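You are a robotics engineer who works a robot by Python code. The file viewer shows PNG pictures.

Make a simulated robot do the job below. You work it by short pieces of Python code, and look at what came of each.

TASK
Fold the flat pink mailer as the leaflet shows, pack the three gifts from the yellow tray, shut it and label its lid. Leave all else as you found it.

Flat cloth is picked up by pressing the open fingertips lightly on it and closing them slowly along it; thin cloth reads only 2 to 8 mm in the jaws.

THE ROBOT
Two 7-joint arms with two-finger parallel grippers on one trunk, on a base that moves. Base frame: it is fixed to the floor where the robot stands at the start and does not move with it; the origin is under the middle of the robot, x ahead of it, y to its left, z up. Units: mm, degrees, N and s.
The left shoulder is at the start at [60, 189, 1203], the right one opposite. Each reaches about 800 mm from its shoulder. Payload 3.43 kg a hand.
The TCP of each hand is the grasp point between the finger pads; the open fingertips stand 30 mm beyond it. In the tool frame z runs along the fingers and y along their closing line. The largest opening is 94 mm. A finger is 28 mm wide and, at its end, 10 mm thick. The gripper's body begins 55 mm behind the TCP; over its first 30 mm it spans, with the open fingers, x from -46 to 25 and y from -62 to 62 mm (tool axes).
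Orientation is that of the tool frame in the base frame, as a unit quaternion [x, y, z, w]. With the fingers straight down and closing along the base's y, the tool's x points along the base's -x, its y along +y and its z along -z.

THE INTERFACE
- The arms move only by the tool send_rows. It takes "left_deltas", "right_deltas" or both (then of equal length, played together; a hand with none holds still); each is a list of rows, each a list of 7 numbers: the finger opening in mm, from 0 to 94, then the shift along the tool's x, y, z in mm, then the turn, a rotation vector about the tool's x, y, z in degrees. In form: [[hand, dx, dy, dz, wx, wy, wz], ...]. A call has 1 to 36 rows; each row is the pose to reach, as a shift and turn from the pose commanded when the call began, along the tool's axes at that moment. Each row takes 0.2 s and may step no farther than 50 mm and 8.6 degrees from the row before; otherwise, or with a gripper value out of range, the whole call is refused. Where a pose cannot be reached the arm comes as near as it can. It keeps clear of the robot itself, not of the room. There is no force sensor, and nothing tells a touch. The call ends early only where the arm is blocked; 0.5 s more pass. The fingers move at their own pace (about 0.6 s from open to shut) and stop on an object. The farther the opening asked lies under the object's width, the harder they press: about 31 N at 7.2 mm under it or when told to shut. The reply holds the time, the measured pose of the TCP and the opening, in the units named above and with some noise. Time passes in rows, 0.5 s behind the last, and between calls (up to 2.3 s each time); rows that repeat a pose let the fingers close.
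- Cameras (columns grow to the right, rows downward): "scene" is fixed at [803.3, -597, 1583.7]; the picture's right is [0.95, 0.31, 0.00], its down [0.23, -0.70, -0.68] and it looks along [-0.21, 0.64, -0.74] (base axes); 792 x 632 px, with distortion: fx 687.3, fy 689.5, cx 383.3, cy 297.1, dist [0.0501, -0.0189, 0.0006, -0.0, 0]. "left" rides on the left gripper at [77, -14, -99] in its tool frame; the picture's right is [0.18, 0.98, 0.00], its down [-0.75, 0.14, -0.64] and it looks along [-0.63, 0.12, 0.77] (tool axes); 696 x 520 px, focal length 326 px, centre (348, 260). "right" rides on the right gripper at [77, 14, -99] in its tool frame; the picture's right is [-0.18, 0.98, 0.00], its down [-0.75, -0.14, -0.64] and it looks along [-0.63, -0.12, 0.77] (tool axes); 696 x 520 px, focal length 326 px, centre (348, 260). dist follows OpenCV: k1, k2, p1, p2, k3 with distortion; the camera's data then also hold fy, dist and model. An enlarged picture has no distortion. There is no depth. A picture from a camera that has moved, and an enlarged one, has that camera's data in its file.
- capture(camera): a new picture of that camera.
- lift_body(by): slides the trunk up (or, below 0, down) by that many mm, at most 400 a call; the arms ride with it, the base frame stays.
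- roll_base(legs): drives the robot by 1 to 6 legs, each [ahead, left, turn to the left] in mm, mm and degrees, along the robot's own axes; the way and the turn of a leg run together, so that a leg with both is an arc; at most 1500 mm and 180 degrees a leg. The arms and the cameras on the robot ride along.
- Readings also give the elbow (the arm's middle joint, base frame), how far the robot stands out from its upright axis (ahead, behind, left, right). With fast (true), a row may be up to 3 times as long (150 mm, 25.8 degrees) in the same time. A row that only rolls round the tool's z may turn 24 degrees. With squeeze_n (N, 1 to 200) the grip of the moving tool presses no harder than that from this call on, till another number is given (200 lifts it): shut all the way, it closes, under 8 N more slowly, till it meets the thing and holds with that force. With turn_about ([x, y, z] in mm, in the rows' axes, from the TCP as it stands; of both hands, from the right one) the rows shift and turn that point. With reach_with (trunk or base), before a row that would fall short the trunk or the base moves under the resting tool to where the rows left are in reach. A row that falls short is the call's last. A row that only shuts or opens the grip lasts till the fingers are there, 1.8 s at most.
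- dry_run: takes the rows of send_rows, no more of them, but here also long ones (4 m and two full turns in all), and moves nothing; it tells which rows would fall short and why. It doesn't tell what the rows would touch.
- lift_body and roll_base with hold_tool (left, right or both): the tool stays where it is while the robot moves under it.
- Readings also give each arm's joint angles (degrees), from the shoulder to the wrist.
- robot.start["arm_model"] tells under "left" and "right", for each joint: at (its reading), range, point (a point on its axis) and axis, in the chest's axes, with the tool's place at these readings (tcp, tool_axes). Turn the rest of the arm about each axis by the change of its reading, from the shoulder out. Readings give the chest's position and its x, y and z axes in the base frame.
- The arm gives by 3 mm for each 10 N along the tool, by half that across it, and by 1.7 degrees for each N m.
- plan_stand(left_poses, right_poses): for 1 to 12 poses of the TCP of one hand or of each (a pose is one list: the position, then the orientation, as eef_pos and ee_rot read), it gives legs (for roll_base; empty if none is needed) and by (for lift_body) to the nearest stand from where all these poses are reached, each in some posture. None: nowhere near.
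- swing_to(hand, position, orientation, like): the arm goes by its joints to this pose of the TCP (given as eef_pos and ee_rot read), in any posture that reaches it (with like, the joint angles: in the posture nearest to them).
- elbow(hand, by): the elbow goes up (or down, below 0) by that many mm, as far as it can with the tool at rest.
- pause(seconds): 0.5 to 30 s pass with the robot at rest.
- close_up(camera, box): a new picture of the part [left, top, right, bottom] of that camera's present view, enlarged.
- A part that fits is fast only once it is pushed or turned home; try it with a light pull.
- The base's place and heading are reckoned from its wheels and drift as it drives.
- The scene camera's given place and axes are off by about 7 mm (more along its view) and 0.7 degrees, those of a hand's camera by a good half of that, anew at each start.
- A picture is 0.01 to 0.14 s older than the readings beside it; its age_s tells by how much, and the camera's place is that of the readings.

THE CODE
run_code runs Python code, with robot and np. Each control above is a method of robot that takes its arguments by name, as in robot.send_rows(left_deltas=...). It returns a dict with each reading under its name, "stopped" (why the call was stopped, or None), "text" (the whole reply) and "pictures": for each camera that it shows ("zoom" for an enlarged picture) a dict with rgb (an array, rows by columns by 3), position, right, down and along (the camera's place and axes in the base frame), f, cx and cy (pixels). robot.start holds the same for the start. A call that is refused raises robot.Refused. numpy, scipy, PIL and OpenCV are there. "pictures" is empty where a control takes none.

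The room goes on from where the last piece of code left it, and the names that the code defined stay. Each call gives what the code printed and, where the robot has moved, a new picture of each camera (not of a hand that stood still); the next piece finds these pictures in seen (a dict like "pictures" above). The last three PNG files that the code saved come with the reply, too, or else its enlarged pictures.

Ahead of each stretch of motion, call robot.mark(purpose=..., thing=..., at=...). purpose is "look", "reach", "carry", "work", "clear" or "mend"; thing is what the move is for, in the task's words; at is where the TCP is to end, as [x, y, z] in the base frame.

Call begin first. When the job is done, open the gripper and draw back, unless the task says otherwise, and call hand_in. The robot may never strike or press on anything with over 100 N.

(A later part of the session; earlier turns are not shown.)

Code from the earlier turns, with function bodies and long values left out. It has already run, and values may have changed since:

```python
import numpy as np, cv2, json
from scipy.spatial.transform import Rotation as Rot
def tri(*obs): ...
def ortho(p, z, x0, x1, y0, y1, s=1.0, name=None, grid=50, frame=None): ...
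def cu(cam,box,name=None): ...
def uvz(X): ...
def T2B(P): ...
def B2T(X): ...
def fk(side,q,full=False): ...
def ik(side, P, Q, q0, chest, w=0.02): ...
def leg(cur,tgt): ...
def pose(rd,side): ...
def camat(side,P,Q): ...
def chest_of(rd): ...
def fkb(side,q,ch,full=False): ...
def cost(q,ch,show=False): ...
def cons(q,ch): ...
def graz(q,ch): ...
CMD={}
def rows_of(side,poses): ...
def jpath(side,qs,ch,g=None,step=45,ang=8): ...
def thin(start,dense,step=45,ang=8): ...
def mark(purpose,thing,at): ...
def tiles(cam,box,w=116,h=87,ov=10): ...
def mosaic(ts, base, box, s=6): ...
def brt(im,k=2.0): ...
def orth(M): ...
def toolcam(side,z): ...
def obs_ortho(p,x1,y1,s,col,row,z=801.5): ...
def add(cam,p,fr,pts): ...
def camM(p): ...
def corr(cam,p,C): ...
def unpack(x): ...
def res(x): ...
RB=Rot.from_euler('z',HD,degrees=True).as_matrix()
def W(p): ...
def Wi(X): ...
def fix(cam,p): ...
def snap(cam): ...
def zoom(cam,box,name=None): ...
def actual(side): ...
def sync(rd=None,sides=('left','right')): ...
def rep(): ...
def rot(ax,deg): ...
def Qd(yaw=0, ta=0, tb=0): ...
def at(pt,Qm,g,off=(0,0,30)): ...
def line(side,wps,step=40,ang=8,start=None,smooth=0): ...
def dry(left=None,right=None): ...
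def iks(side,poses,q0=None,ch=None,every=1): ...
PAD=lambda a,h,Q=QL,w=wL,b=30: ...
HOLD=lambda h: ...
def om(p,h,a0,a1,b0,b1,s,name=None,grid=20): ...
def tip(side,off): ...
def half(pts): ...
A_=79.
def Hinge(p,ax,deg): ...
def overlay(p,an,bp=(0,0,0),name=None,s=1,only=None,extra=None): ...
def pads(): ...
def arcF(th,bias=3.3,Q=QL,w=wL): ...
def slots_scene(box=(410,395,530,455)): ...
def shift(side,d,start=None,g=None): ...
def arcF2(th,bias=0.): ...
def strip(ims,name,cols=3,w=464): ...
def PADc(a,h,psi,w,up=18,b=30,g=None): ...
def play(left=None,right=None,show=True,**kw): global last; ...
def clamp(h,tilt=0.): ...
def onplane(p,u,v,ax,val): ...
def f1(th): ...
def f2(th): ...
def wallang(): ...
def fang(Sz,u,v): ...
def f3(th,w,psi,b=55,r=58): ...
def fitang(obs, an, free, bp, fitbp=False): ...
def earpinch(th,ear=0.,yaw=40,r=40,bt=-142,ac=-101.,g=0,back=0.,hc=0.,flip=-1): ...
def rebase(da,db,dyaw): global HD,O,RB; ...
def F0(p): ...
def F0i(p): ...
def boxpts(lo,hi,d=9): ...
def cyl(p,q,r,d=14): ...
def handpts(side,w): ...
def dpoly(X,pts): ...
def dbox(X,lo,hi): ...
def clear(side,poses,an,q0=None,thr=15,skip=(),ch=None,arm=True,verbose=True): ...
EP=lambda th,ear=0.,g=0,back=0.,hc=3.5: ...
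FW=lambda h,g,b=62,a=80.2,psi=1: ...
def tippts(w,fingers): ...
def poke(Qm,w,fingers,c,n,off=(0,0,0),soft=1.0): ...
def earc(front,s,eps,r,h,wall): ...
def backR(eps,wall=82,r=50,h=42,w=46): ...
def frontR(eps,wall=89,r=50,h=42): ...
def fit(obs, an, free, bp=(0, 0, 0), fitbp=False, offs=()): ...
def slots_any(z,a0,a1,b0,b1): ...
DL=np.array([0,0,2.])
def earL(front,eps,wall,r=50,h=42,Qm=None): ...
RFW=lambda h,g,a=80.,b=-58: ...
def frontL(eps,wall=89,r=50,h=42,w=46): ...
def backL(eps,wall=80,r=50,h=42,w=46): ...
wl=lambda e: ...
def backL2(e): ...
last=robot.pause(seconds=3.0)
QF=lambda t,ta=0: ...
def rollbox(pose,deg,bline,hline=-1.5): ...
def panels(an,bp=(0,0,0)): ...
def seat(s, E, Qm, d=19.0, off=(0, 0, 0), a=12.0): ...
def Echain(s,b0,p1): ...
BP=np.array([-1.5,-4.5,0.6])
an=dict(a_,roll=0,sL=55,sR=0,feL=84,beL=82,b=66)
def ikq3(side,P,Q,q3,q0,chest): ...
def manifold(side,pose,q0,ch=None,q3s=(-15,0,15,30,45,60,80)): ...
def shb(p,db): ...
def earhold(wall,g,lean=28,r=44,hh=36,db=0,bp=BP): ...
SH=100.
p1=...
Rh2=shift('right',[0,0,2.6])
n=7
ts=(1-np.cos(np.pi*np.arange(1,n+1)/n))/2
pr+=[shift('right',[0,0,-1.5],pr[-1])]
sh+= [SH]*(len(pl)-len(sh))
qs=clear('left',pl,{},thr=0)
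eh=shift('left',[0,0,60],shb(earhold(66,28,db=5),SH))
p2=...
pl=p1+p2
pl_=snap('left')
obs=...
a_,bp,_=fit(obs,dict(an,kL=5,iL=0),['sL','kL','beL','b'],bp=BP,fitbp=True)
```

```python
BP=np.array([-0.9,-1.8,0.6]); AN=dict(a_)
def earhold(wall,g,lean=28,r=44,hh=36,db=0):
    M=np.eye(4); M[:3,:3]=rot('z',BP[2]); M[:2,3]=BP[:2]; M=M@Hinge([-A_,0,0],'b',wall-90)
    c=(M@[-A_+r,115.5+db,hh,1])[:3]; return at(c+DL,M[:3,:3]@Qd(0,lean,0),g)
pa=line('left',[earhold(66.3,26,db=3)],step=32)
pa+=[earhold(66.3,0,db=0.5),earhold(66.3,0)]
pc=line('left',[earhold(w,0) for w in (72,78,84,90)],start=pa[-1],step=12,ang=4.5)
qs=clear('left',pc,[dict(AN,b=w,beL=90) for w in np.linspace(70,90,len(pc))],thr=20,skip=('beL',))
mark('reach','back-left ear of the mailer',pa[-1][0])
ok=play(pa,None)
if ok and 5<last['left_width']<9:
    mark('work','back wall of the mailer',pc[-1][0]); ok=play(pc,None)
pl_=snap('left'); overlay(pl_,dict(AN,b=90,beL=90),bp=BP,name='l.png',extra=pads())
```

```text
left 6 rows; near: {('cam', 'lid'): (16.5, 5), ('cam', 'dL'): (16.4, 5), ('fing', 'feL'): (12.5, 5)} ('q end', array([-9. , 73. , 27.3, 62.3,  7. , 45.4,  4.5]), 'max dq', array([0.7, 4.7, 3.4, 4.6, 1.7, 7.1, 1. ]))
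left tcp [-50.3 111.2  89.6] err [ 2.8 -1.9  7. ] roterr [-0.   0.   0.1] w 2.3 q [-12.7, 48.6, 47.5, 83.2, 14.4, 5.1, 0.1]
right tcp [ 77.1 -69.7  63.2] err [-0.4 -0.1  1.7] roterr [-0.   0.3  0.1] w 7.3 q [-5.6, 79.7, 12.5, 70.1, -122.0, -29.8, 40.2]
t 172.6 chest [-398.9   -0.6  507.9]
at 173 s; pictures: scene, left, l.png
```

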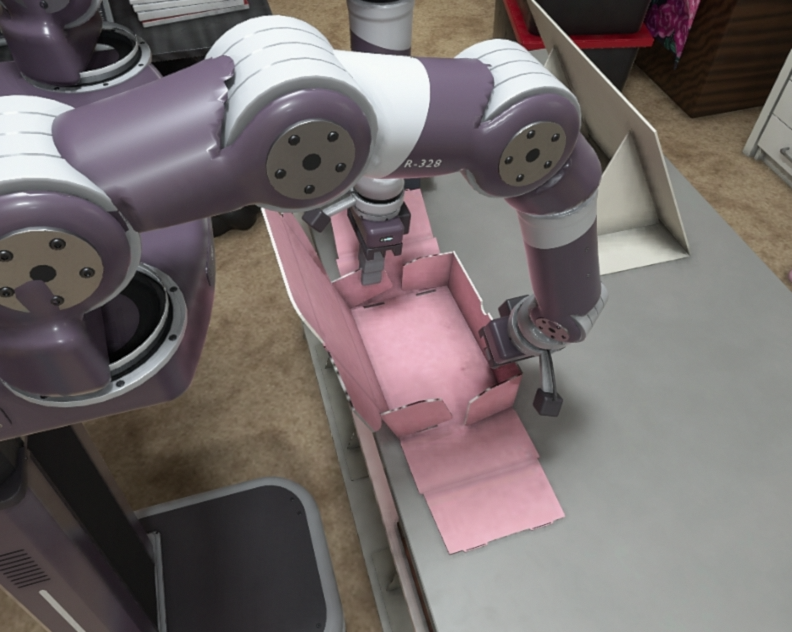

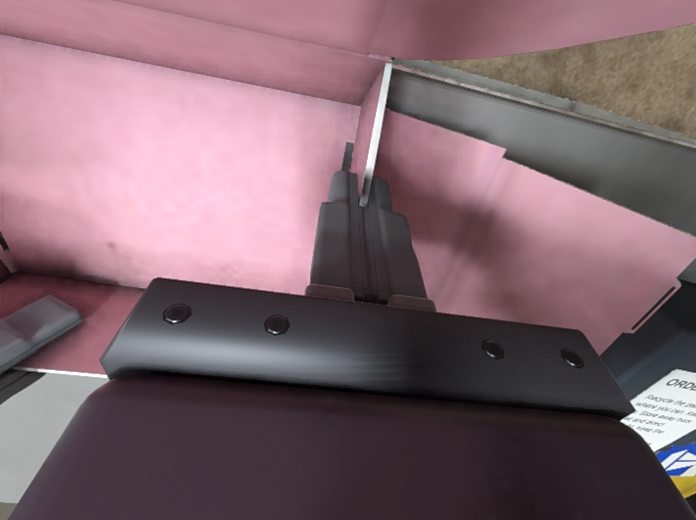

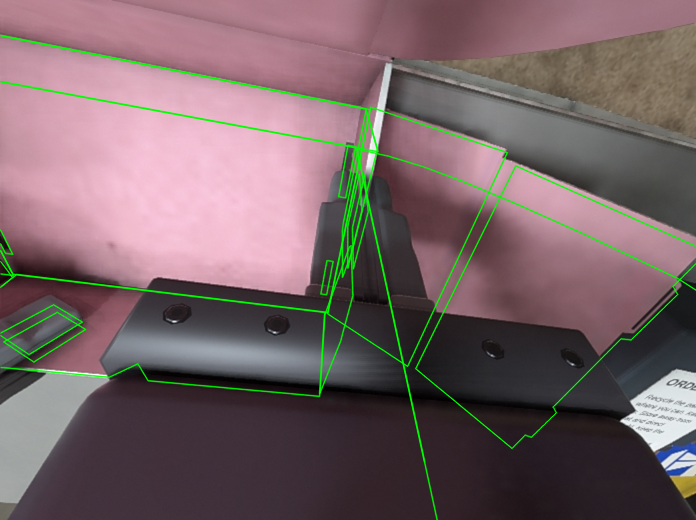

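```python
z=zoom('left',[280,20,480,260],'z.png')
obs=[(pl_,'beL',3,365,204),(pl_,'beL',5,388,63),(pl_,'base',3,361,106),(pl_,'sL',2,505,149),(pl_,'base',1,12,273)]
a_,bp,_=fit(obs,dict(AN,beL=88),['beL','b'],bp=BP,fitbp=False,offs=[[pl_]])
overlay(pl_,a_,bp=BP,name='l.png',extra=pads(),s=2)
last=robot.capture(camera='left') if False else last
print(tip('left',[0,0,30]))
```

```text
{'f': 89, 'feR': 81.6, 'feL': 84, 'b': 61.5, 'beR': 84.2, 'beL': 87.1, 'lid': -4, 'roll': 0, 'sL': 35.7, 'sR': 0, 'kL': 11.1, 'iL': 0} bp [] offs [ 0.5 -2.4 -4.5] 
  res [ -2.1  17.9   0.9 -11.3   2.3   1.   -3.9   0.1   2.   -3.2]
[-52.5 111.2  59.7]
at 173 s; pictures: z.png, l.png
```

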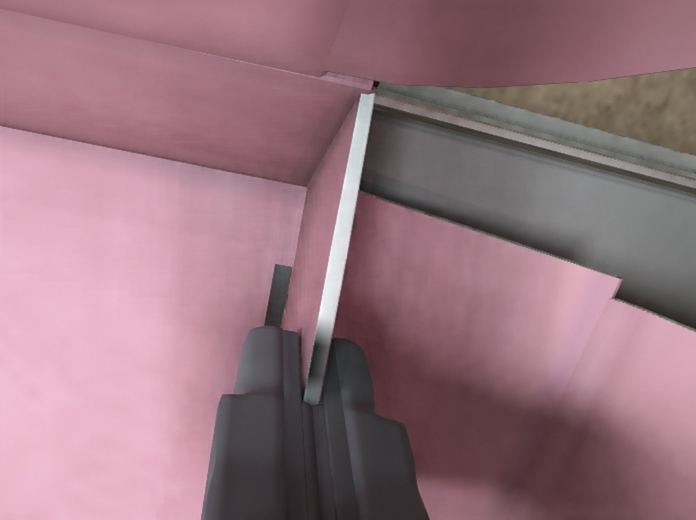

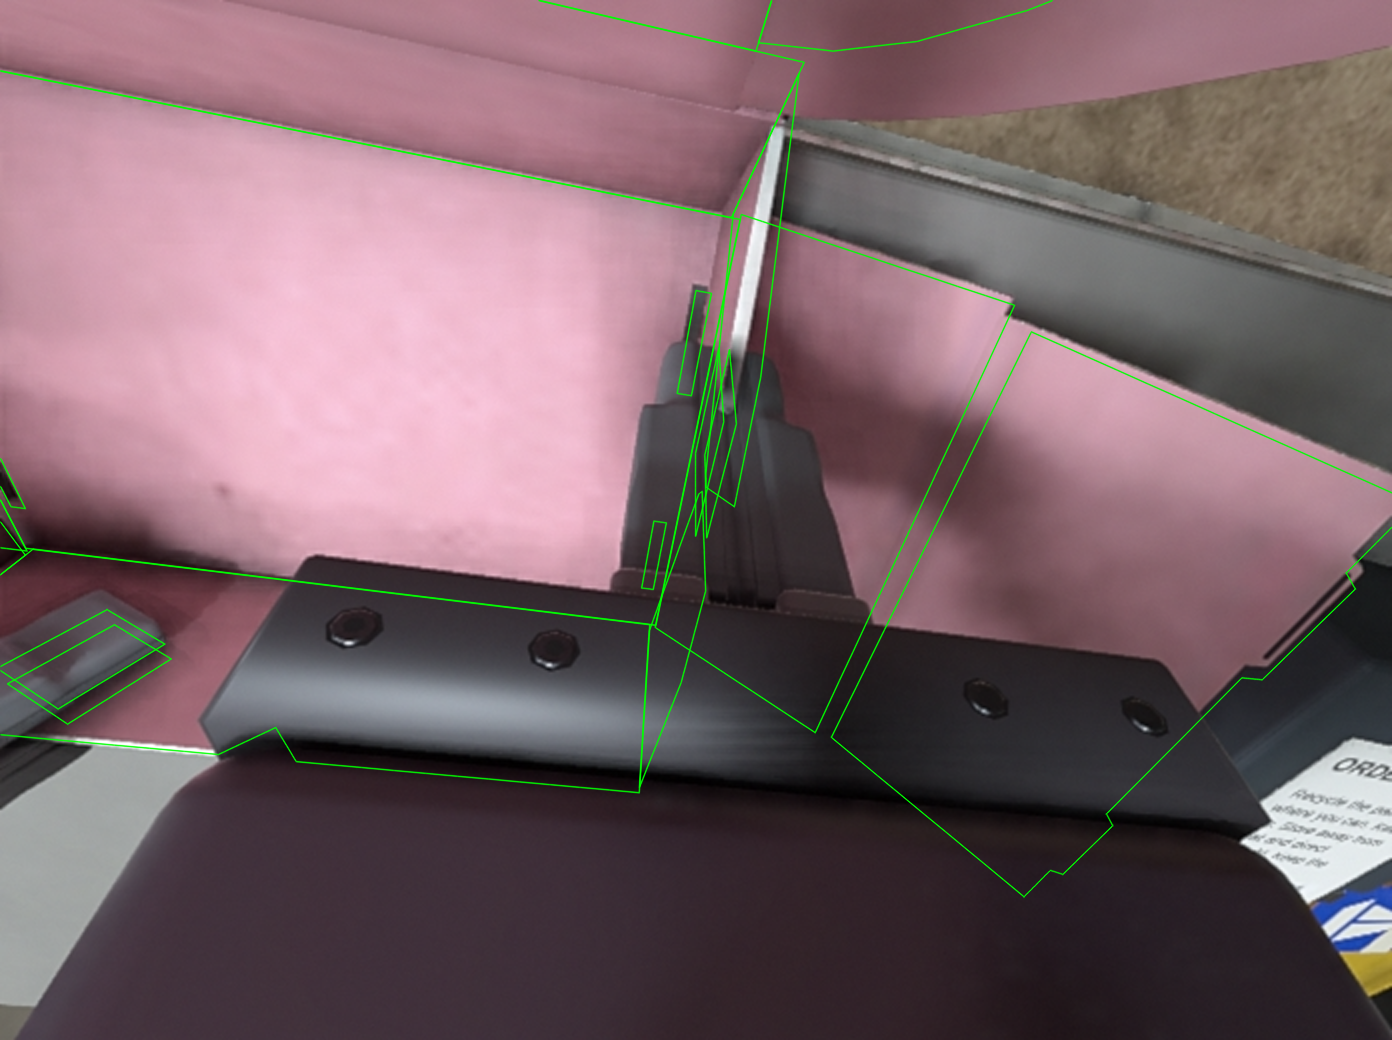

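```python
obs=[(pl_,'beL',5,388,63),(pl_,'base',3,361,106),(pl_,'sL',2,505,149),(pl_,'base',1,12,273),(pl_,'slotL-1',1,346,142)]
a_,bp,of=fit(obs,dict(AN,beL=90),['b'],bp=BP,fitbp=True)
overlay(pl_,a_,bp=bp,name='l.png',extra=pads(),s=2)
```

```text
{'f': 89, 'feR': 81.6, 'feL': 84, 'b': 69.3, 'beR': 84.2, 'beL': 90, 'lid': -4, 'roll': 0, 'sL': 35.7, 'sR': 0, 'kL': 11.1, 'iL': 0} bp [-1.2 -3.4  1. ] offs [] 
  res [-0.3 -0.   3.1  0.1 -0.6 -0.7 -1.   1.2 -1.   0.1]
at 173 s; pictures: l.png
```

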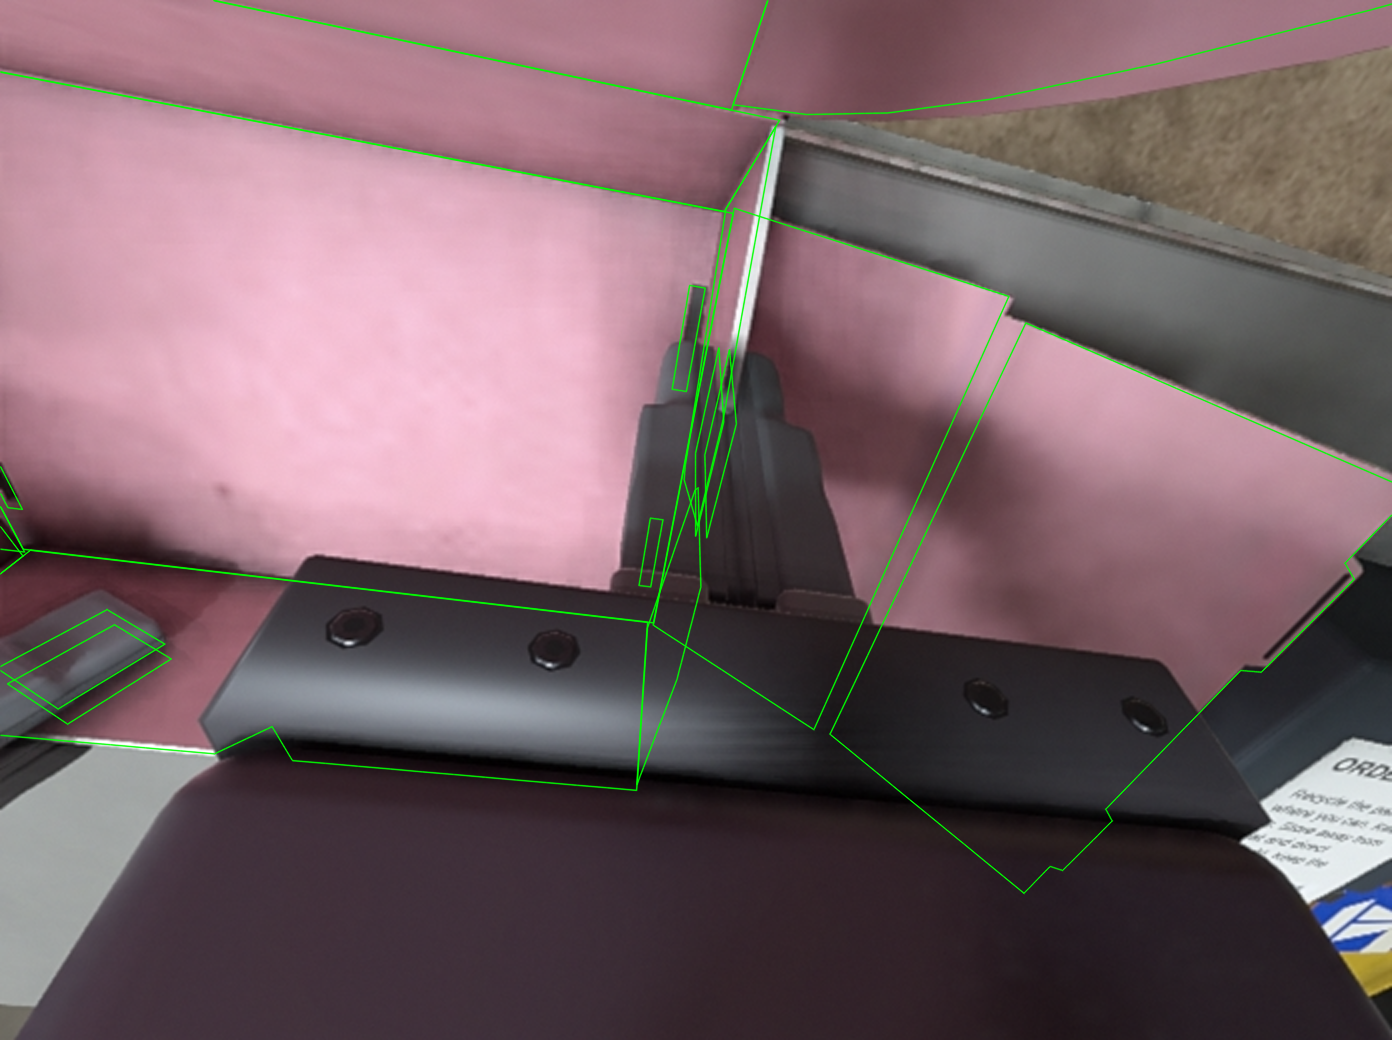

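```python
def hingeb(pose,deg,aline,hline=0.,yaw=0.):
    # turn a pose about a line along b (positive: top goes toward +a)
    P,Q,g=pose; c=np.array([aline,110.,hline]); Z=rot('z',yaw); R_=Z@rot('b',deg)@Z.T
    return (W(c+R_@(Wi(P)-c)),RB@R_@RB.T@Q,g)
Lg=shift('left',[2.0,-1,5.])
pc=[hingeb(Lg,d,-82,1.5,0.8) for d in (2,6,11,16,19,20.5)]
print(Wi(pc[-1][0]))
qs=clear('left',pc,[dict(AN,b=69.3+d,beL=90) for d in (2,6,11,16,19,20.5)],thr=20,skip=('beL',))
mark('work','back wall of the mailer',pc[-1][0]); ok=play(pc,None)
pl_=snap('left'); overlay(pl_,dict(AN,b=90,beL=90),bp=bp,name='l.png',extra=pads())
```

```text
[-22.9 112.6  71.3]
left 6 rows; near: {('cam', 'lid'): (10.6, 5), ('cam', 'dL'): (10.5, 5), ('fing', 'feL'): (15.7, 5)} ('q end', array([-9.3, 68.7, 30.4, 65. ,  7.2, 40.7,  4.5]), 'max dq', array([0.9, 5.1, 3.9, 5. , 1.9, 8.8, 1.2]))
left tcp [-23.4 110.3  72.4] err [-0.5 -2.2  1.2] roterr [ 0.  -0.   0.2] w 2.0 q [-9.6, 69.7, 27.0, 68.5, 7.5, 39.3, 4.6]
right tcp [ 77.5 -71.1  65. ] err [ 0.  -1.4  3.5] roterr [-0.   0.2  0.3] w 7.3 q [-5.6, 79.9, 12.5, 69.9, -122.2, -29.8, 40.1]
t 174.2 chest [-398.6   -2.   510.1]
at 174 s; pictures: scene, left, l.png
```

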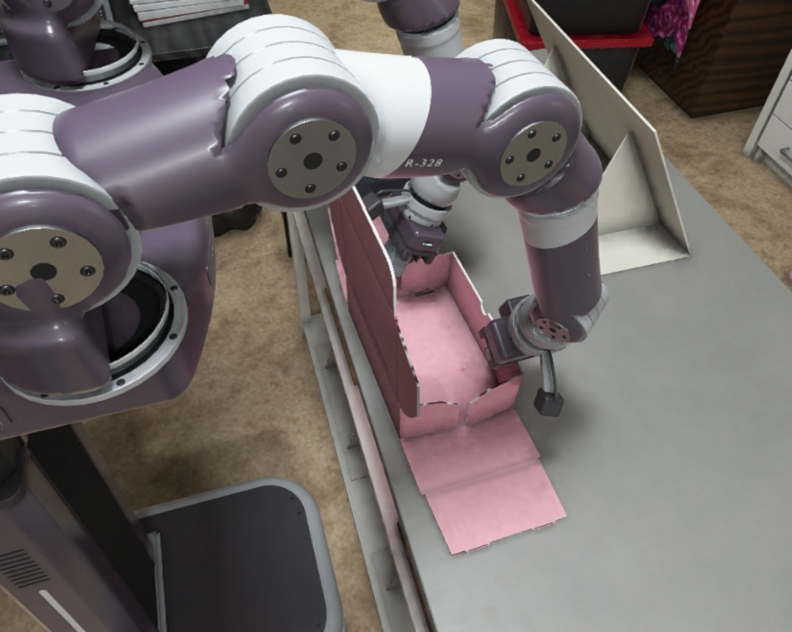

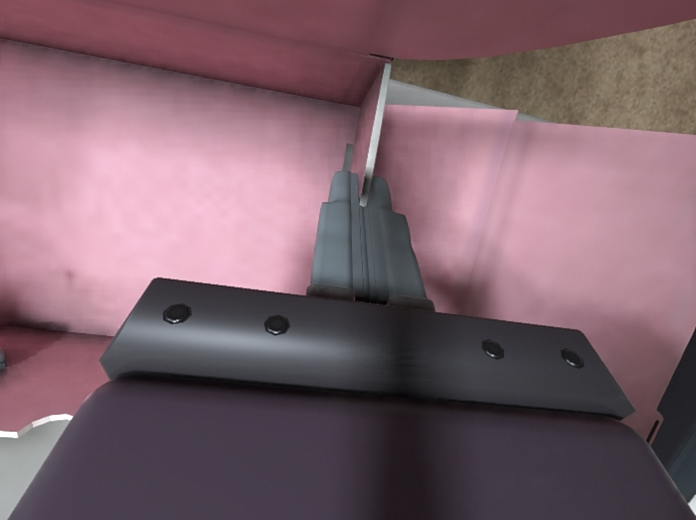

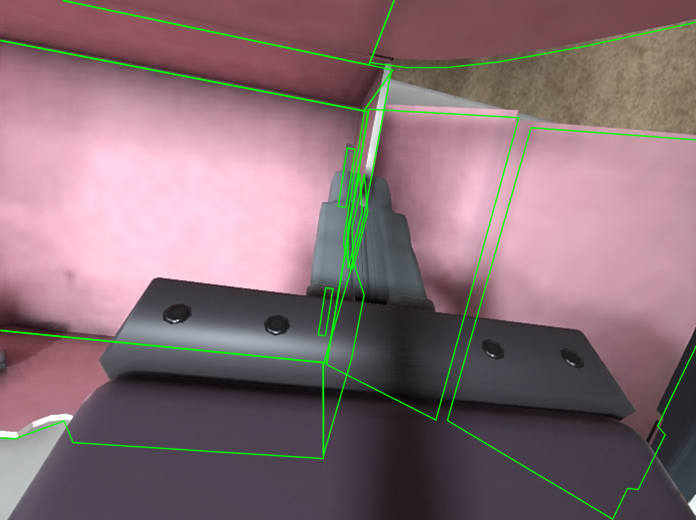

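```python
AN.update(b=90,beL=90,f=84,feR=82,beR=84)
QG=lambda t,ta=0:Qd(0,ta,-t)
R0=CMD['right']
up=[(R0[0]+RB@np.array([2,0,3.]),R0[1],22.)]
upe=at([76,-85,108],Qd(82,-4,-20),10)
up+=line('right',[at([79,-72,85],Qd(90,1,-25),22),upe],start=up[-1],step=40)
qs=clear('right',up,AN,thr=10)
qa=qs[-1]; ch=chest_of(last)
hovR=at([15,-286,58],QG(35),10)
qb,e=ikq3('right',hovR[0],hovR[1],15,[30,85,15,62,45,44,-71],ch); print(qa,qb,e)
jp=[]
for t in np.linspace(0,1,21):
    q=qa*(1-t)+qb*t; P,Q=fkb('right',q,ch); jp.append((P,Q,10.)); print(round(t,2),Wi(P+Q@[0,0,30]),'z',Q[:,2]@RB,'x',Q[:,0]@RB)
clear('right',jp,AN,thr=60,arm=False)
```

```text
right 4 rows; near: {('fing', 'f'): (1.8, 1)} ('q end', array([  -4.9,   61.7,   17.9,   85.6, -114.2,  -21.6,   39.3]), 'max dq', array([1.4, 6.4, 3. , 5.6, 6. , 5.6, 0.4]))
[  -4.9   61.7   17.9   85.6 -114.2  -21.6   39.3] [ 31.4  78.5  15.   69.1  41.8  46.4 -69.5] 2.6919386037654547e-13
0.0 [ 76. -85. 108.] z [ 0.1  0.3 -0.9] x [-0.1 -0.9 -0.3]
0.05 [  97.  -106.2  103.5] z [ 0.1  0.3 -0.9] x [-0.2 -0.9 -0.3]
0.1 [ 114.  -131.2   99. ] z [ 0.2  0.3 -0.9] x [-0.3 -0.9 -0.3]
0.15 [ 126.2 -159.    94.4] z [ 0.3  0.2 -0.9] x [-0.3 -0.9 -0.3]
0.2 [ 133.1 -188.3   89.7] z [ 0.3  0.1 -1. ] x [-0.4 -0.9 -0.2]
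0.25 [ 134.8 -217.8   84.7] z [ 0.3  0.1 -1. ] x [-0.5 -0.8 -0.2]
0.3 [ 131.3 -246.4   79.5] z [ 0.3 -0.  -1. ] x [-0.6 -0.8 -0.2]
0.35 [ 123.  -272.9   74.2] z [ 0.2 -0.1 -1. ] x [-0.6 -0.8 -0.1]
0.4 [ 110.6 -296.3   68.7] z [ 0.2 -0.1 -1. ] x [-0.7 -0.7 -0.1]
0.45 [  95.1 -315.7   63.2] z [ 0.1 -0.1 -1. ] x [-0.8 -0.6 -0. ]
0.5 [  77.5 -330.5   58. ] z [ 0.1 -0.1 -1. ] x [-0.8 -0.6  0. ]
0.55 [  59.  -340.4   53. ] z [ 0.  -0.1 -1. ] x [-0.9 -0.5  0.1]
0.6 [  40.7 -345.3   48.6] z [-0.1 -0.1 -1. ] x [-0.9 -0.5  0.1]
0.65 [  23.9 -345.5   45. ] z [-0.1 -0.  -1. ] x [-0.9 -0.4  0.1]
0.7 [   9.8 -341.6   42.3] z [-0.2  0.  -1. ] x [-0.9 -0.3  0.1]
0.75 [  -0.9 -334.3   40.9] z [-0.2  0.1 -1. ] x [-0.9 -0.3  0.2]
0.8 [  -7.3 -324.6   40.9] z [-0.2  0.2 -1. ] x [-1.  -0.2  0.1]
0.85 [  -9.  -313.7   42.4] z [-0.2  0.3 -0.9] x [-1.  -0.2  0.1]
0.9 [  -5.7 -302.8   45.8] z [-0.1  0.4 -0.9] x [-1.  -0.1  0.1]
0.95 [   2.4 -293.1   50.9] z [-0.1  0.5 -0.9] x [-1.  -0.1  0.1]
1.0 [  15. -286.   58.] z [ 0.   0.6 -0.8] x [-1. -0. -0.]
right 21 rows; near: {('fing', 'f'): (22.3, 1), ('fing', 'feR'): (23.6, 1), ('fing', 'table'): (36.2, 16), ('fing', 'iR'): (50.1, 17)}
at 174 s; pictures: none, as the robot has not moved
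```

```python
Lh=CMD['left']; Lh=shift('left',[0,-1,0],Lh)
up=[(R0[0]+RB@np.array([2,0,3.]),R0[1],22.)]
upe=at([76,-88,128],Qd(82,-4,-20),8)
up+=line('right',[at([79,-72,90],Qd(90,1,-25),22),upe],start=up[-1],step=40)
pl=[Lh]*(len(up)-3)+[rollbox(Lh,d,116,0.5) for d in (-2,-4.3,-6)]
mark('reach','right side wall of the mailer',hovR[0])
ok=play(pl,up)
if ok:
    hovR=at([15,-288,60],QG(35),8)
    last=robot.swing_to(hand='right',position=[float(x) for x in hovR[0]],orientation=[float(x) for x in Rot.from_matrix(hovR[1]).as_quat()],like=[float(x) for x in qb])
    print(last['stopped']); CMD['right']=list(hovR); rep()
AN.update(roll=-6,sR=-1)
pr_=snap('right'); overlay(pr_,AN,bp=BP,name='r.png',extra=pads())
```

```text
left tcp [-24.5 119.3  70.9] err [-1.6  0.4 -0.4] roterr [0.1 0.2 0.3] w 2.0 q [-5.8, 69.6, 27.8, 68.5, 13.7, 39.2, -6.1]
right tcp [ 76.3 -98.9 156.7] err [ 2.4 -0.7  0.5] roterr [-0.2  0.1 -0.1] w 8.3 q [-4.2, 58.9, 16.4, 88.6, -117.5, -22.2, 42.3]
t 176.2 chest [-398.8   -2.   510.1]
None
left tcp [-24.1 116.2  73.3] err [-1.3 -2.8  2. ] roterr [0.2 0.2 0.2] w 2.0 q [-5.8, 68.3, 28.1, 69.4, 13.7, 39.2, -6.1]
right tcp [  15.6 -305.6   86.6] err [ 0.6 -0.4  2. ] roterr [-0.1  0.1  0.2] w 8.3 q [31.8, 77.1, 14.5, 70.6, 41.2, 46.7, -69.4]
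t 179.4 chest [-399.1   -1.1  504.5]
at 179 s; pictures: scene, right, left, r.png
```

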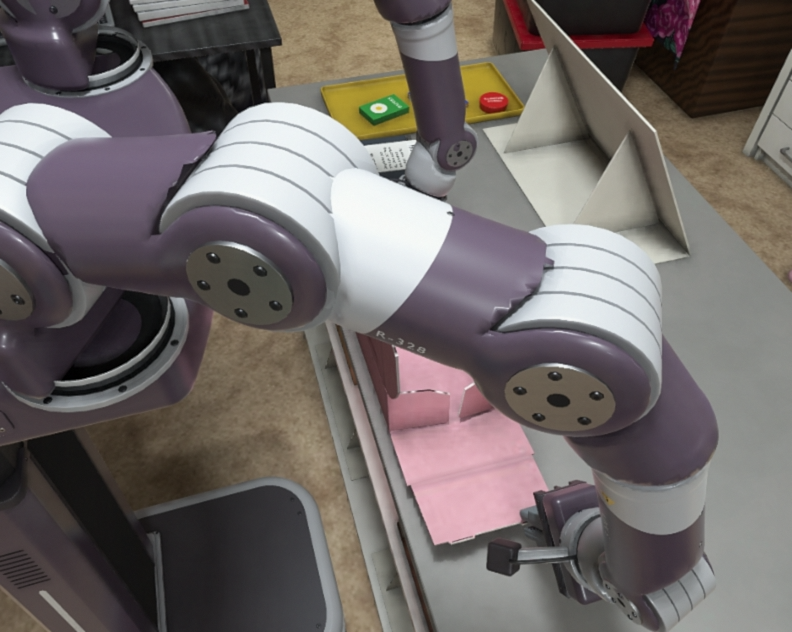

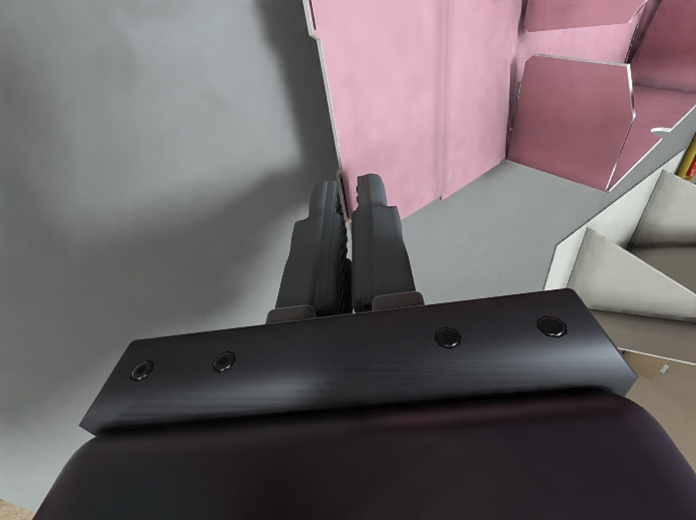

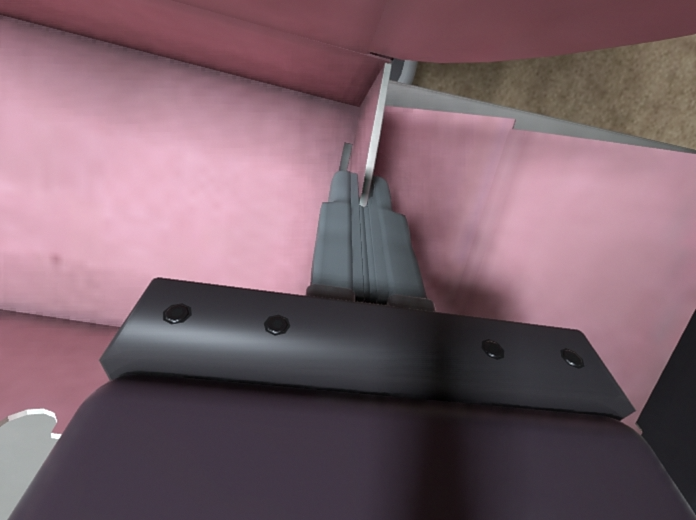

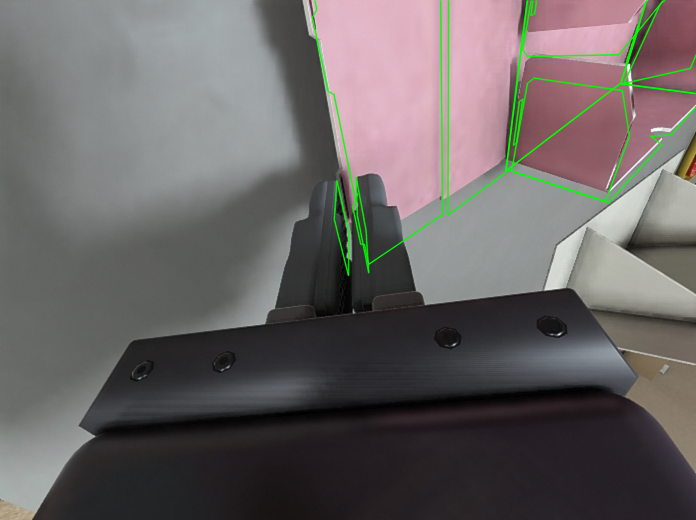

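```python
z=zoom('right',[280,0,660,285],'z.png')
obs=[(pr_,'sR',1,444,198),(pr_,'sR',0,507,158),(pr_,'feR',3,630,64),(pr_,'feR',4,635,117),(pr_,'feR',5,609,190),(pr_,'iR',6,319,38),(pr_,'beR',2,525,30),(pr_,'beR',3,629,23)]
a_,bp,of=fit(obs,AN,['roll','sR','feR','f','beR'],bp=BP,fitbp=True)
overlay(pr_,a_,bp=bp,name='r.png',extra=pads(),s=2); print(panels(a_,bp)['iR'])
```

```text
{'f': 83.5, 'feR': 78.9, 'feL': 84, 'b': 90, 'beR': 80.2, 'beL': 90, 'lid': -4, 'roll': -6.5, 'sL': 35.7, 'sR': -1.6, 'kL': 11.1, 'iL': 0} bp [-10.3  -5.3  -1.9] offs [] 
  res [-0.6  0.2 -2.2  0.9  0.2  1.6  1.6 -0.5  0.8 -1.7  0.3 -0.1  1.4 -0.3 -2.  -0.3]
[[  59.5 -205.6   34.2]
 [  54.  -278.1   40.4]
 [  37.8 -277.6   40.4]
 [  35.7 -280.2   40.6]
 [   9.8 -279.4   40.5]
 [   7.9 -276.6   40.2]
 [ -46.1 -274.9   40. ]
 [ -48.2 -277.5   40.3]
 [ -74.2 -276.7   40.2]
 [ -76.1 -273.9   39.9]
 [ -92.3 -273.4   39.9]
 [ -93.  -200.7   33.6]]
at 179 s; pictures: z.png, r.png
```

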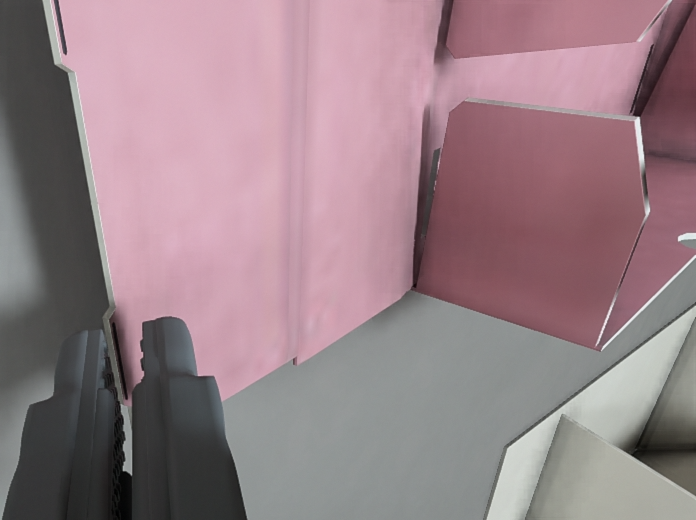

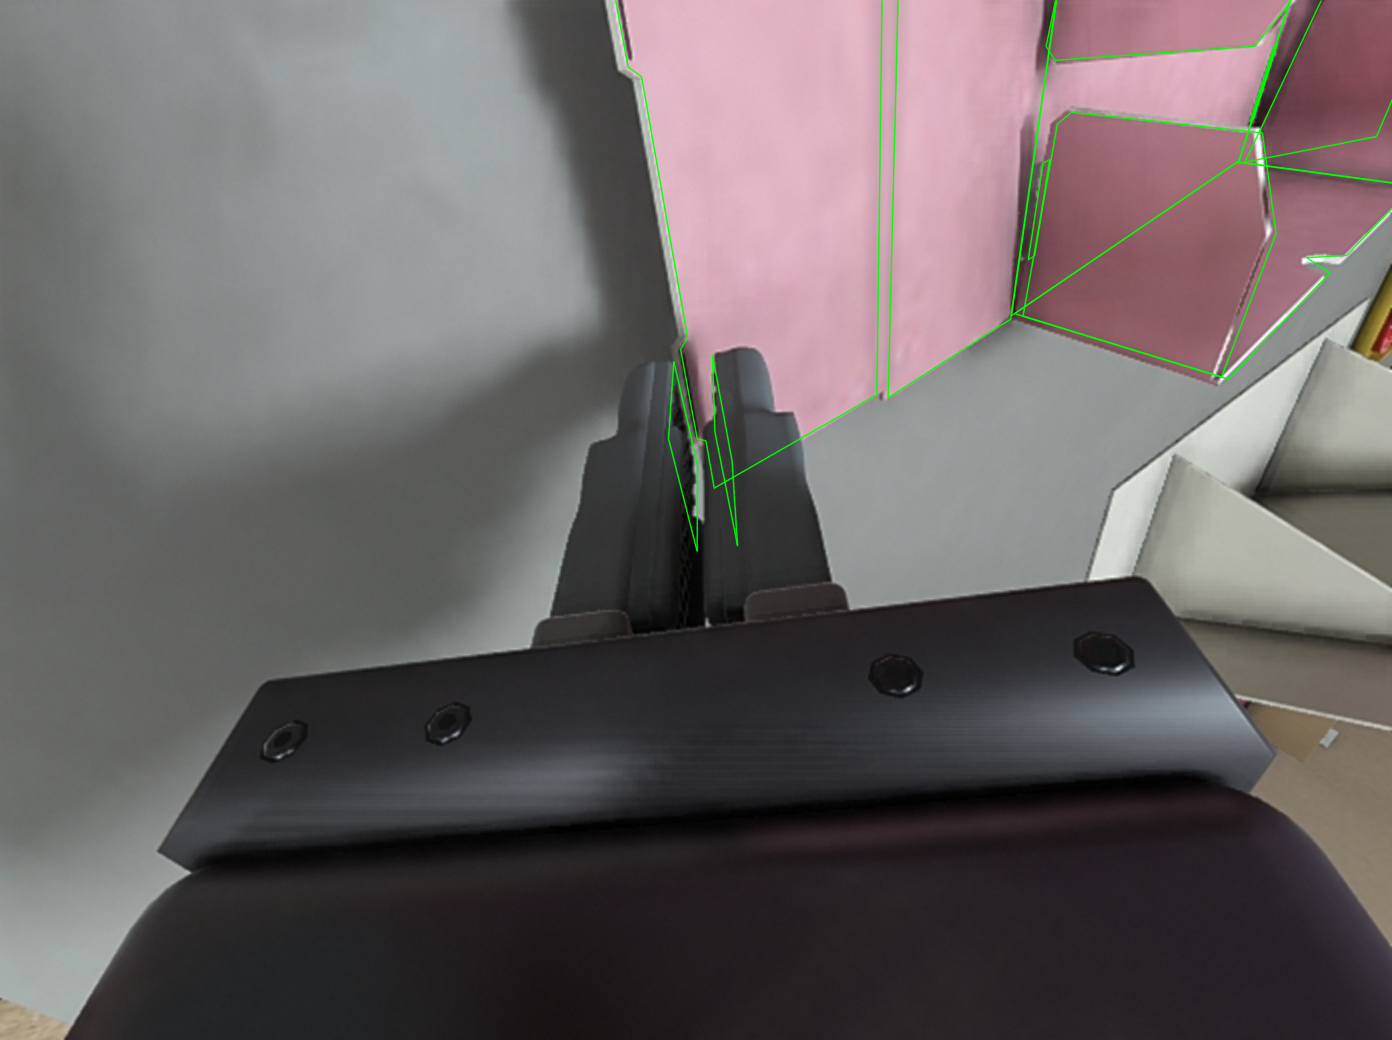

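```python
def picsh(p,d):
    q=dict(p); q['position']=np.array(p['position'])-RB@np.array(d,float); return q
p2_=picsh(pr_,[0,0,3.0+1.5])
a_,bp,of=fit([(p2_,)+o[1:] for o in obs],AN,['roll','sR','feR','f','beR'],bp=BP,fitbp=True)
print(panels(a_,bp)['iR'][[1,5,6,10]], panels(dict(a_,roll=0),bp)['base'])
ps=snap('scene'); overlay(ps,a_,bp=bp,name='s.png',s=2)
```

```text
{'f': 83.6, 'feR': 79.2, 'feL': 84, 'b': 90, 'beR': 80.2, 'beL': 90, 'lid': -4, 'roll': -5.5, 'sL': 35.7, 'sR': -0.7, 'kL': 11.1, 'iL': 0} bp [-10.7  -5.   -1.8] offs [] 
  res [-0.4  0.2 -1.8  0.8 -0.   1.3  1.5 -0.4  0.8 -1.2  0.2 -0.1  1.6 -0.5 -2.1 -0.2]
[[  54.  -278.2   36. ]
 [   7.8 -276.8   35.8]
 [ -46.1 -275.1   35.7]
 [ -92.3 -273.7   35.5]] [[  72.   110.5    0. ]
 [  64.6 -125.4    0. ]
 [ -93.3 -120.4    0. ]
 [ -85.9  115.4    0. ]]
at 179 s; pictures: s.png
```

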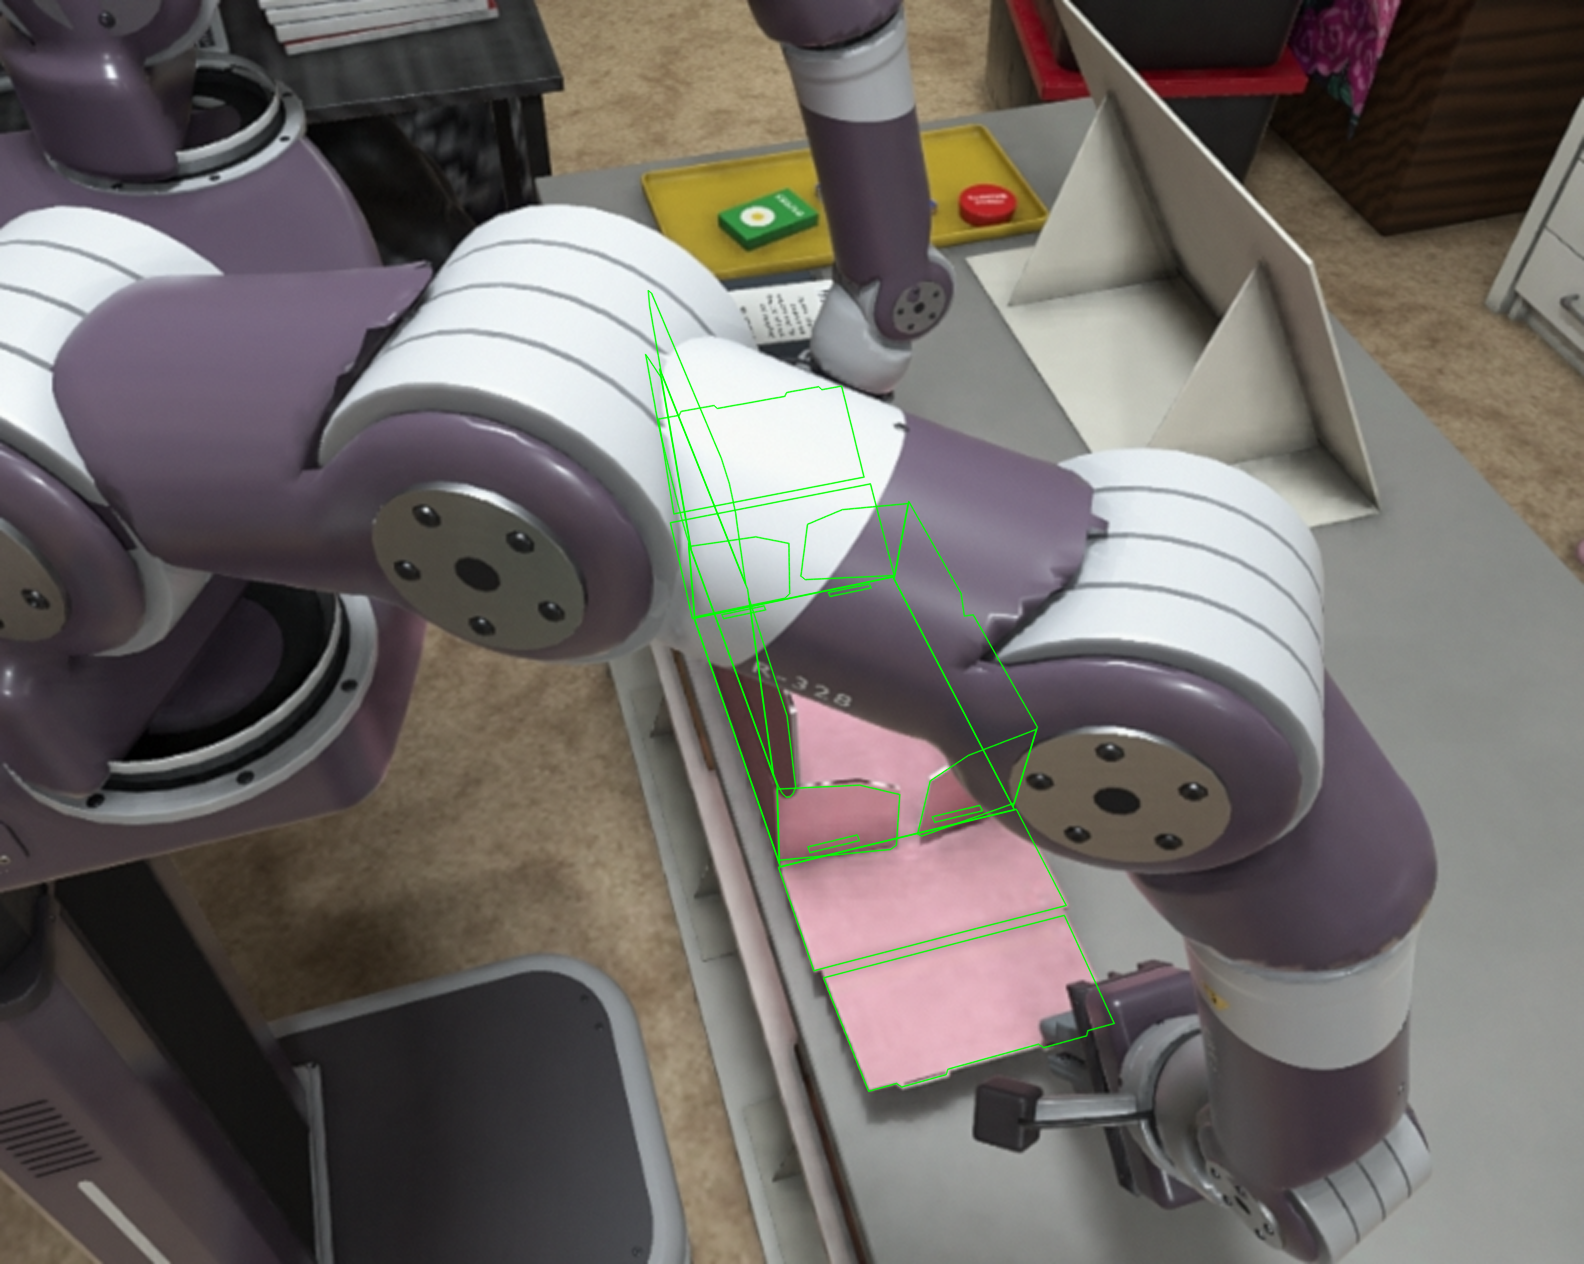

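```python
AN=dict(a_); rebase(*bp); BP=np.zeros(3)
OFF={-1:np.array([0,0,3.]),1:np.array([0,0,2.])}
def QS(s,t,ta=5): return Qd(0,ta,s*t)
def chainpt(s,p1,beta,r2,a):
    r=np.radians; T=75.9*np.array([np.cos(r(p1)),np.sin(r(p1))]); T=T+6.1*np.array([np.cos(r(p1+beta/2)),np.sin(r(p1+beta/2))])
    d=np.array([np.cos(r(p1+beta)),np.sin(r(p1+beta))]); c=T+r2*d
    return np.array([a,s*(118+c[0]),c[1]]),np.array([0,s*d[1],-d[0]])
def innerpush(s,p1,beta,r2,t,w,a=13,ta=5):
    c,n=chainpt(s,p1,beta,r2,a); P,Q,g=poke(QS(s,t,ta),w,[-s],c,n,OFF[s],soft=2.); return (P,Q,float(w))
def outerhold(s,h,t,w,a=13,ta=5,u=0.):
    return poke(QS(s,t,ta),w,[s],[a,s*(118+u),h],np.array([0,s*1.,0]),OFF[s],soft=2.)
s=-1
E=panels(AN)['iR'][5]; print(E)
s0=seat(s,(E[1],E[2]-0.5),QS(s,35,0),d=19,off=OFF[s],a=13)
pa=line('right',[at(np.array([13,E[1]-16,E[2]-5])+OFF[s],QS(s,35,0),0),s0],step=20); n0=len(pa)
ph1=[seat(s,Echain(s,118,p),QS(s,np.interp(p,[8,24],[35,43]),0),d=19.5,off=OFF[s],a=13) for p in (10,13,16,20,24)]
phB=[innerpush(s,34,27,54,43,6,ta=1),innerpush(s,45,32,52,43,24,ta=2),innerpush(s,55,37,52,43,42,ta=3),innerpush(s,65,42,52,43,58,ta=4),innerpush(s,78,50,53,43,68),outerhold(s,62,43,70)]
pb=line('right',ph1+phB,start=pa[-1],step=20,smooth=9)
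qs=clear('right',pa+pb,dict(AN,roll=0),thr=20,skip=('sR','iR'))
for p,q in zip(pa+pb,qs): print(Wi(p[0]+p[1]@[0,p[2]/2+5,30]),Wi(p[0]+p[1]@[0,-p[2]/2-5,30]),round(p[2]),q)
dry(None,pa+pb)
```

```text
[  27.  -271.1   35.8]
right 14 rows; near: {('fing', 'table'): (11.2, 2), ('fing', 'feR'): (-1.5, 13), ('fing', 'beR'): (1.0, 13), ('cam', 'dR'): (4.2, 13)} ('q end', array([  9.9,  67.2,  24.5,  83.6,  68.8,  44.8, -78.1]), 'max dq', array([2.9, 3.2, 0.9, 3.1, 3.3, 2.6, 1.9]))
[  22.1 -279.5   48.8] [  22.3 -290.5   41.1] 3 [ 33.1  78.9  15.6  70.1  42.6  45.1 -71.5]
[  13.  -279.5   33. ] [  13.  -287.7   27.3] 0 [ 33.8  80.6  16.5  69.4  44.   43.6 -73.4]
[  13.  -265.7   18.8] [  13.  -273.9   13.1] 0 [ 32.1  82.5  17.1  68.2  46.3  42.5 -74.3]
[  13.  -255.1   36.4] [  13.  -263.    30.3] 0 [ 32.   80.3  17.6  70.2  47.8  45.1 -75.4]
[  13.  -245.2   54.5] [  13.  -252.8   48. ] 0 [ 31.7  77.8  18.2  72.5  49.1  47.2 -76.3]
[  13.  -232.9   71.1] [  13.  -240.2   64.3] 0 [ 31.1  75.5  18.8  74.6  50.7  49.3 -77.3]
[  12.6 -217.9   86.9] [  12.6 -228.7   76.9] 5 [ 29.3  72.3  19.6  77.7  51.9  48.8 -77.1]
[  11.7 -197.1  102.8] [  11.7 -218.    83.4] 19 [ 27.   69.6  20.4  80.4  53.3  48.2 -76.8]
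[  10.  -172.7  116.1] [  10.  -206.7   84.4] 37 [ 24.4  67.7  21.2  82.5  54.9  47.6 -76.6]
[   8.2 -147.6  124.1] [   8.2 -193.5   81.3] 53 [ 21.6  66.7  21.9  83.7  57.   46.9 -76.5]
[   6.9 -125.1  126.3] [   6.9 -177.5   77.4] 62 [ 18.7  66.3  22.6  84.4  59.5  46.3 -76.7]
[   6.  -103.7  126. ] [   6.  -160.5   73.1] 68 [ 15.8  66.3  23.2  84.6  62.1  45.7 -76.9]
[  6.7 -84.5 121.9] [   6.7 -142.2   68. ] 69 [ 12.9  66.6  23.9  84.2  65.5  45.2 -77.6]
[  7.7 -65.5 117. ] [   7.7 -124.    62.4] 70 [  9.9  67.2  24.5  83.6  68.8  44.8 -78.1]
14 rows: every row is in reach
at 179 s; pictures: scene
```

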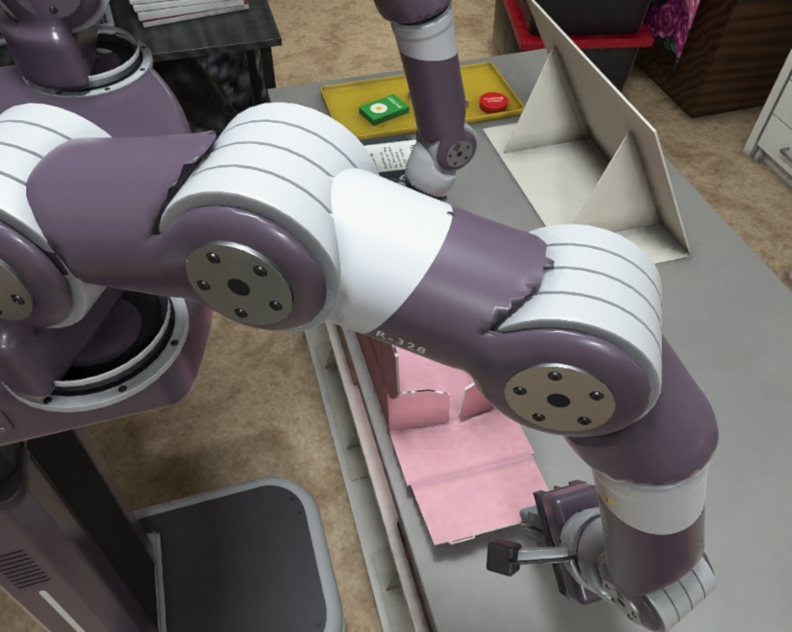

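```python
def lagw(rows,g0):
    ws=[g0]+[r[2] for r in rows]; out=[(r[0],r[1],w) for r,w in zip(rows,ws[:-1])]
    return out+[rows[-1]] if abs(rows[-1][2]-out[-1][2])>0.5 else out
pa=line('right',[at(np.array([13,E[1]-20,E[2]-7])+OFF[s],QS(s,35,0),0),s0],step=21); n0=len(pa)
A=lambda ta:13+1.4*ta
phB=[innerpush(s,34,27,54,43,6,A(1),1),innerpush(s,45,32,52,43,24,A(2),2),innerpush(s,55,37,52,43,42,A(3),3),innerpush(s,65,42,52,43,58,A(4),4),innerpush(s,78,50,53,43,68,A(5)),outerhold(s,62,43,70,A(5),u=1.5)]
pb=lagw(line('right',ph1+phB,start=pa[-1],step=18,smooth=9),0.)
pa=[(p[0],p[1],0.) for p in pa]
for p in pa+pb: print(Wi(p[0]+p[1]@[0,p[2]/2+5,30]),Wi(p[0]+p[1]@[0,-p[2]/2-5,30]),round(p[2]))
Lh2=shift('left',[0,0,-1.5],Lh)
pl=[CMD['left']]*(n0+1)+[rollbox(Lh,d,121,0.5) for d in (-4.5,-3,-1.5,0)]+[rollbox(Lh2,d,121,0.5) for d in (1.2,2.2)]
mark('work','right side wall of the mailer',pb[-1][0])
ok=play(pl,pa+pb)
AN.update(roll=0,sR=90,kR=30,iR=30,feR=90,beR=90)
pr_=snap('right'); overlay(pr_,AN,name='r.png',extra=pads())
```

```text
[  25.2 -281.9   50.7] [  25.3 -290.1   45. ] 0
[  16.  -285.7   38.6] [  16.  -293.9   32.9] 0
[  13.  -278.5   28.3] [  13.  -286.7   22.5] 0
[  13.  -265.7   18.8] [  13.  -273.9   13.1] 0
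[  13.  -255.9   34.7] [  13.  -263.8   28.6] 0
[  13.  -247.2   51.4] [  13.  -254.8   45. ] 0
[  13.  -236.4   66.8] [  13.  -243.8   60.1] 0
[  13.5 -224.6   80.4] [  13.5 -231.9   73.5] 0
[  14.  -210.3   92.9] [  14.  -219.7   84.1] 3
[  14. -192.  104.] [  14.  -207.1   89.9] 11
[  13.7 -169.2  114.2] [  13.7 -196.1   89.2] 27
[  13.2 -145.7  120.8] [  13.2 -184.5   84.6] 43
[  12.9 -123.   124.4] [  12.9 -172.1   78.5] 57
[  12.9 -103.4  124. ] [  12.9 -156.8   74.3] 63
[ 13.7 -84.6 121.3] [  13.7 -141.6   68. ] 68
[ 14.7 -67.3 116.7] [  14.7 -125.1   62.8] 69
[ 14.7 -67.  117. ] [  14.7 -125.5   62.4] 70
left tcp [-18.5 112.2  72.1] err [-2.6 -1.3  2.6] roterr [-1.3  0.5  0.2] w 2.0 q [-10.2, 69.5, 26.6, 68.4, 6.6, 40.6, 6.3]
right tcp [  16.7 -115.8  113.9] err [-0.6  0.8  2.3] roterr [ 0.  -0.  -0.2] w 70.0 q [10.1, 66.3, 25.7, 81.8, 67.5, 45.3, -76.4]
t 183.4 chest [-391.    -7.   503.5]
at 183 s; pictures: scene, right, left, r.png
```

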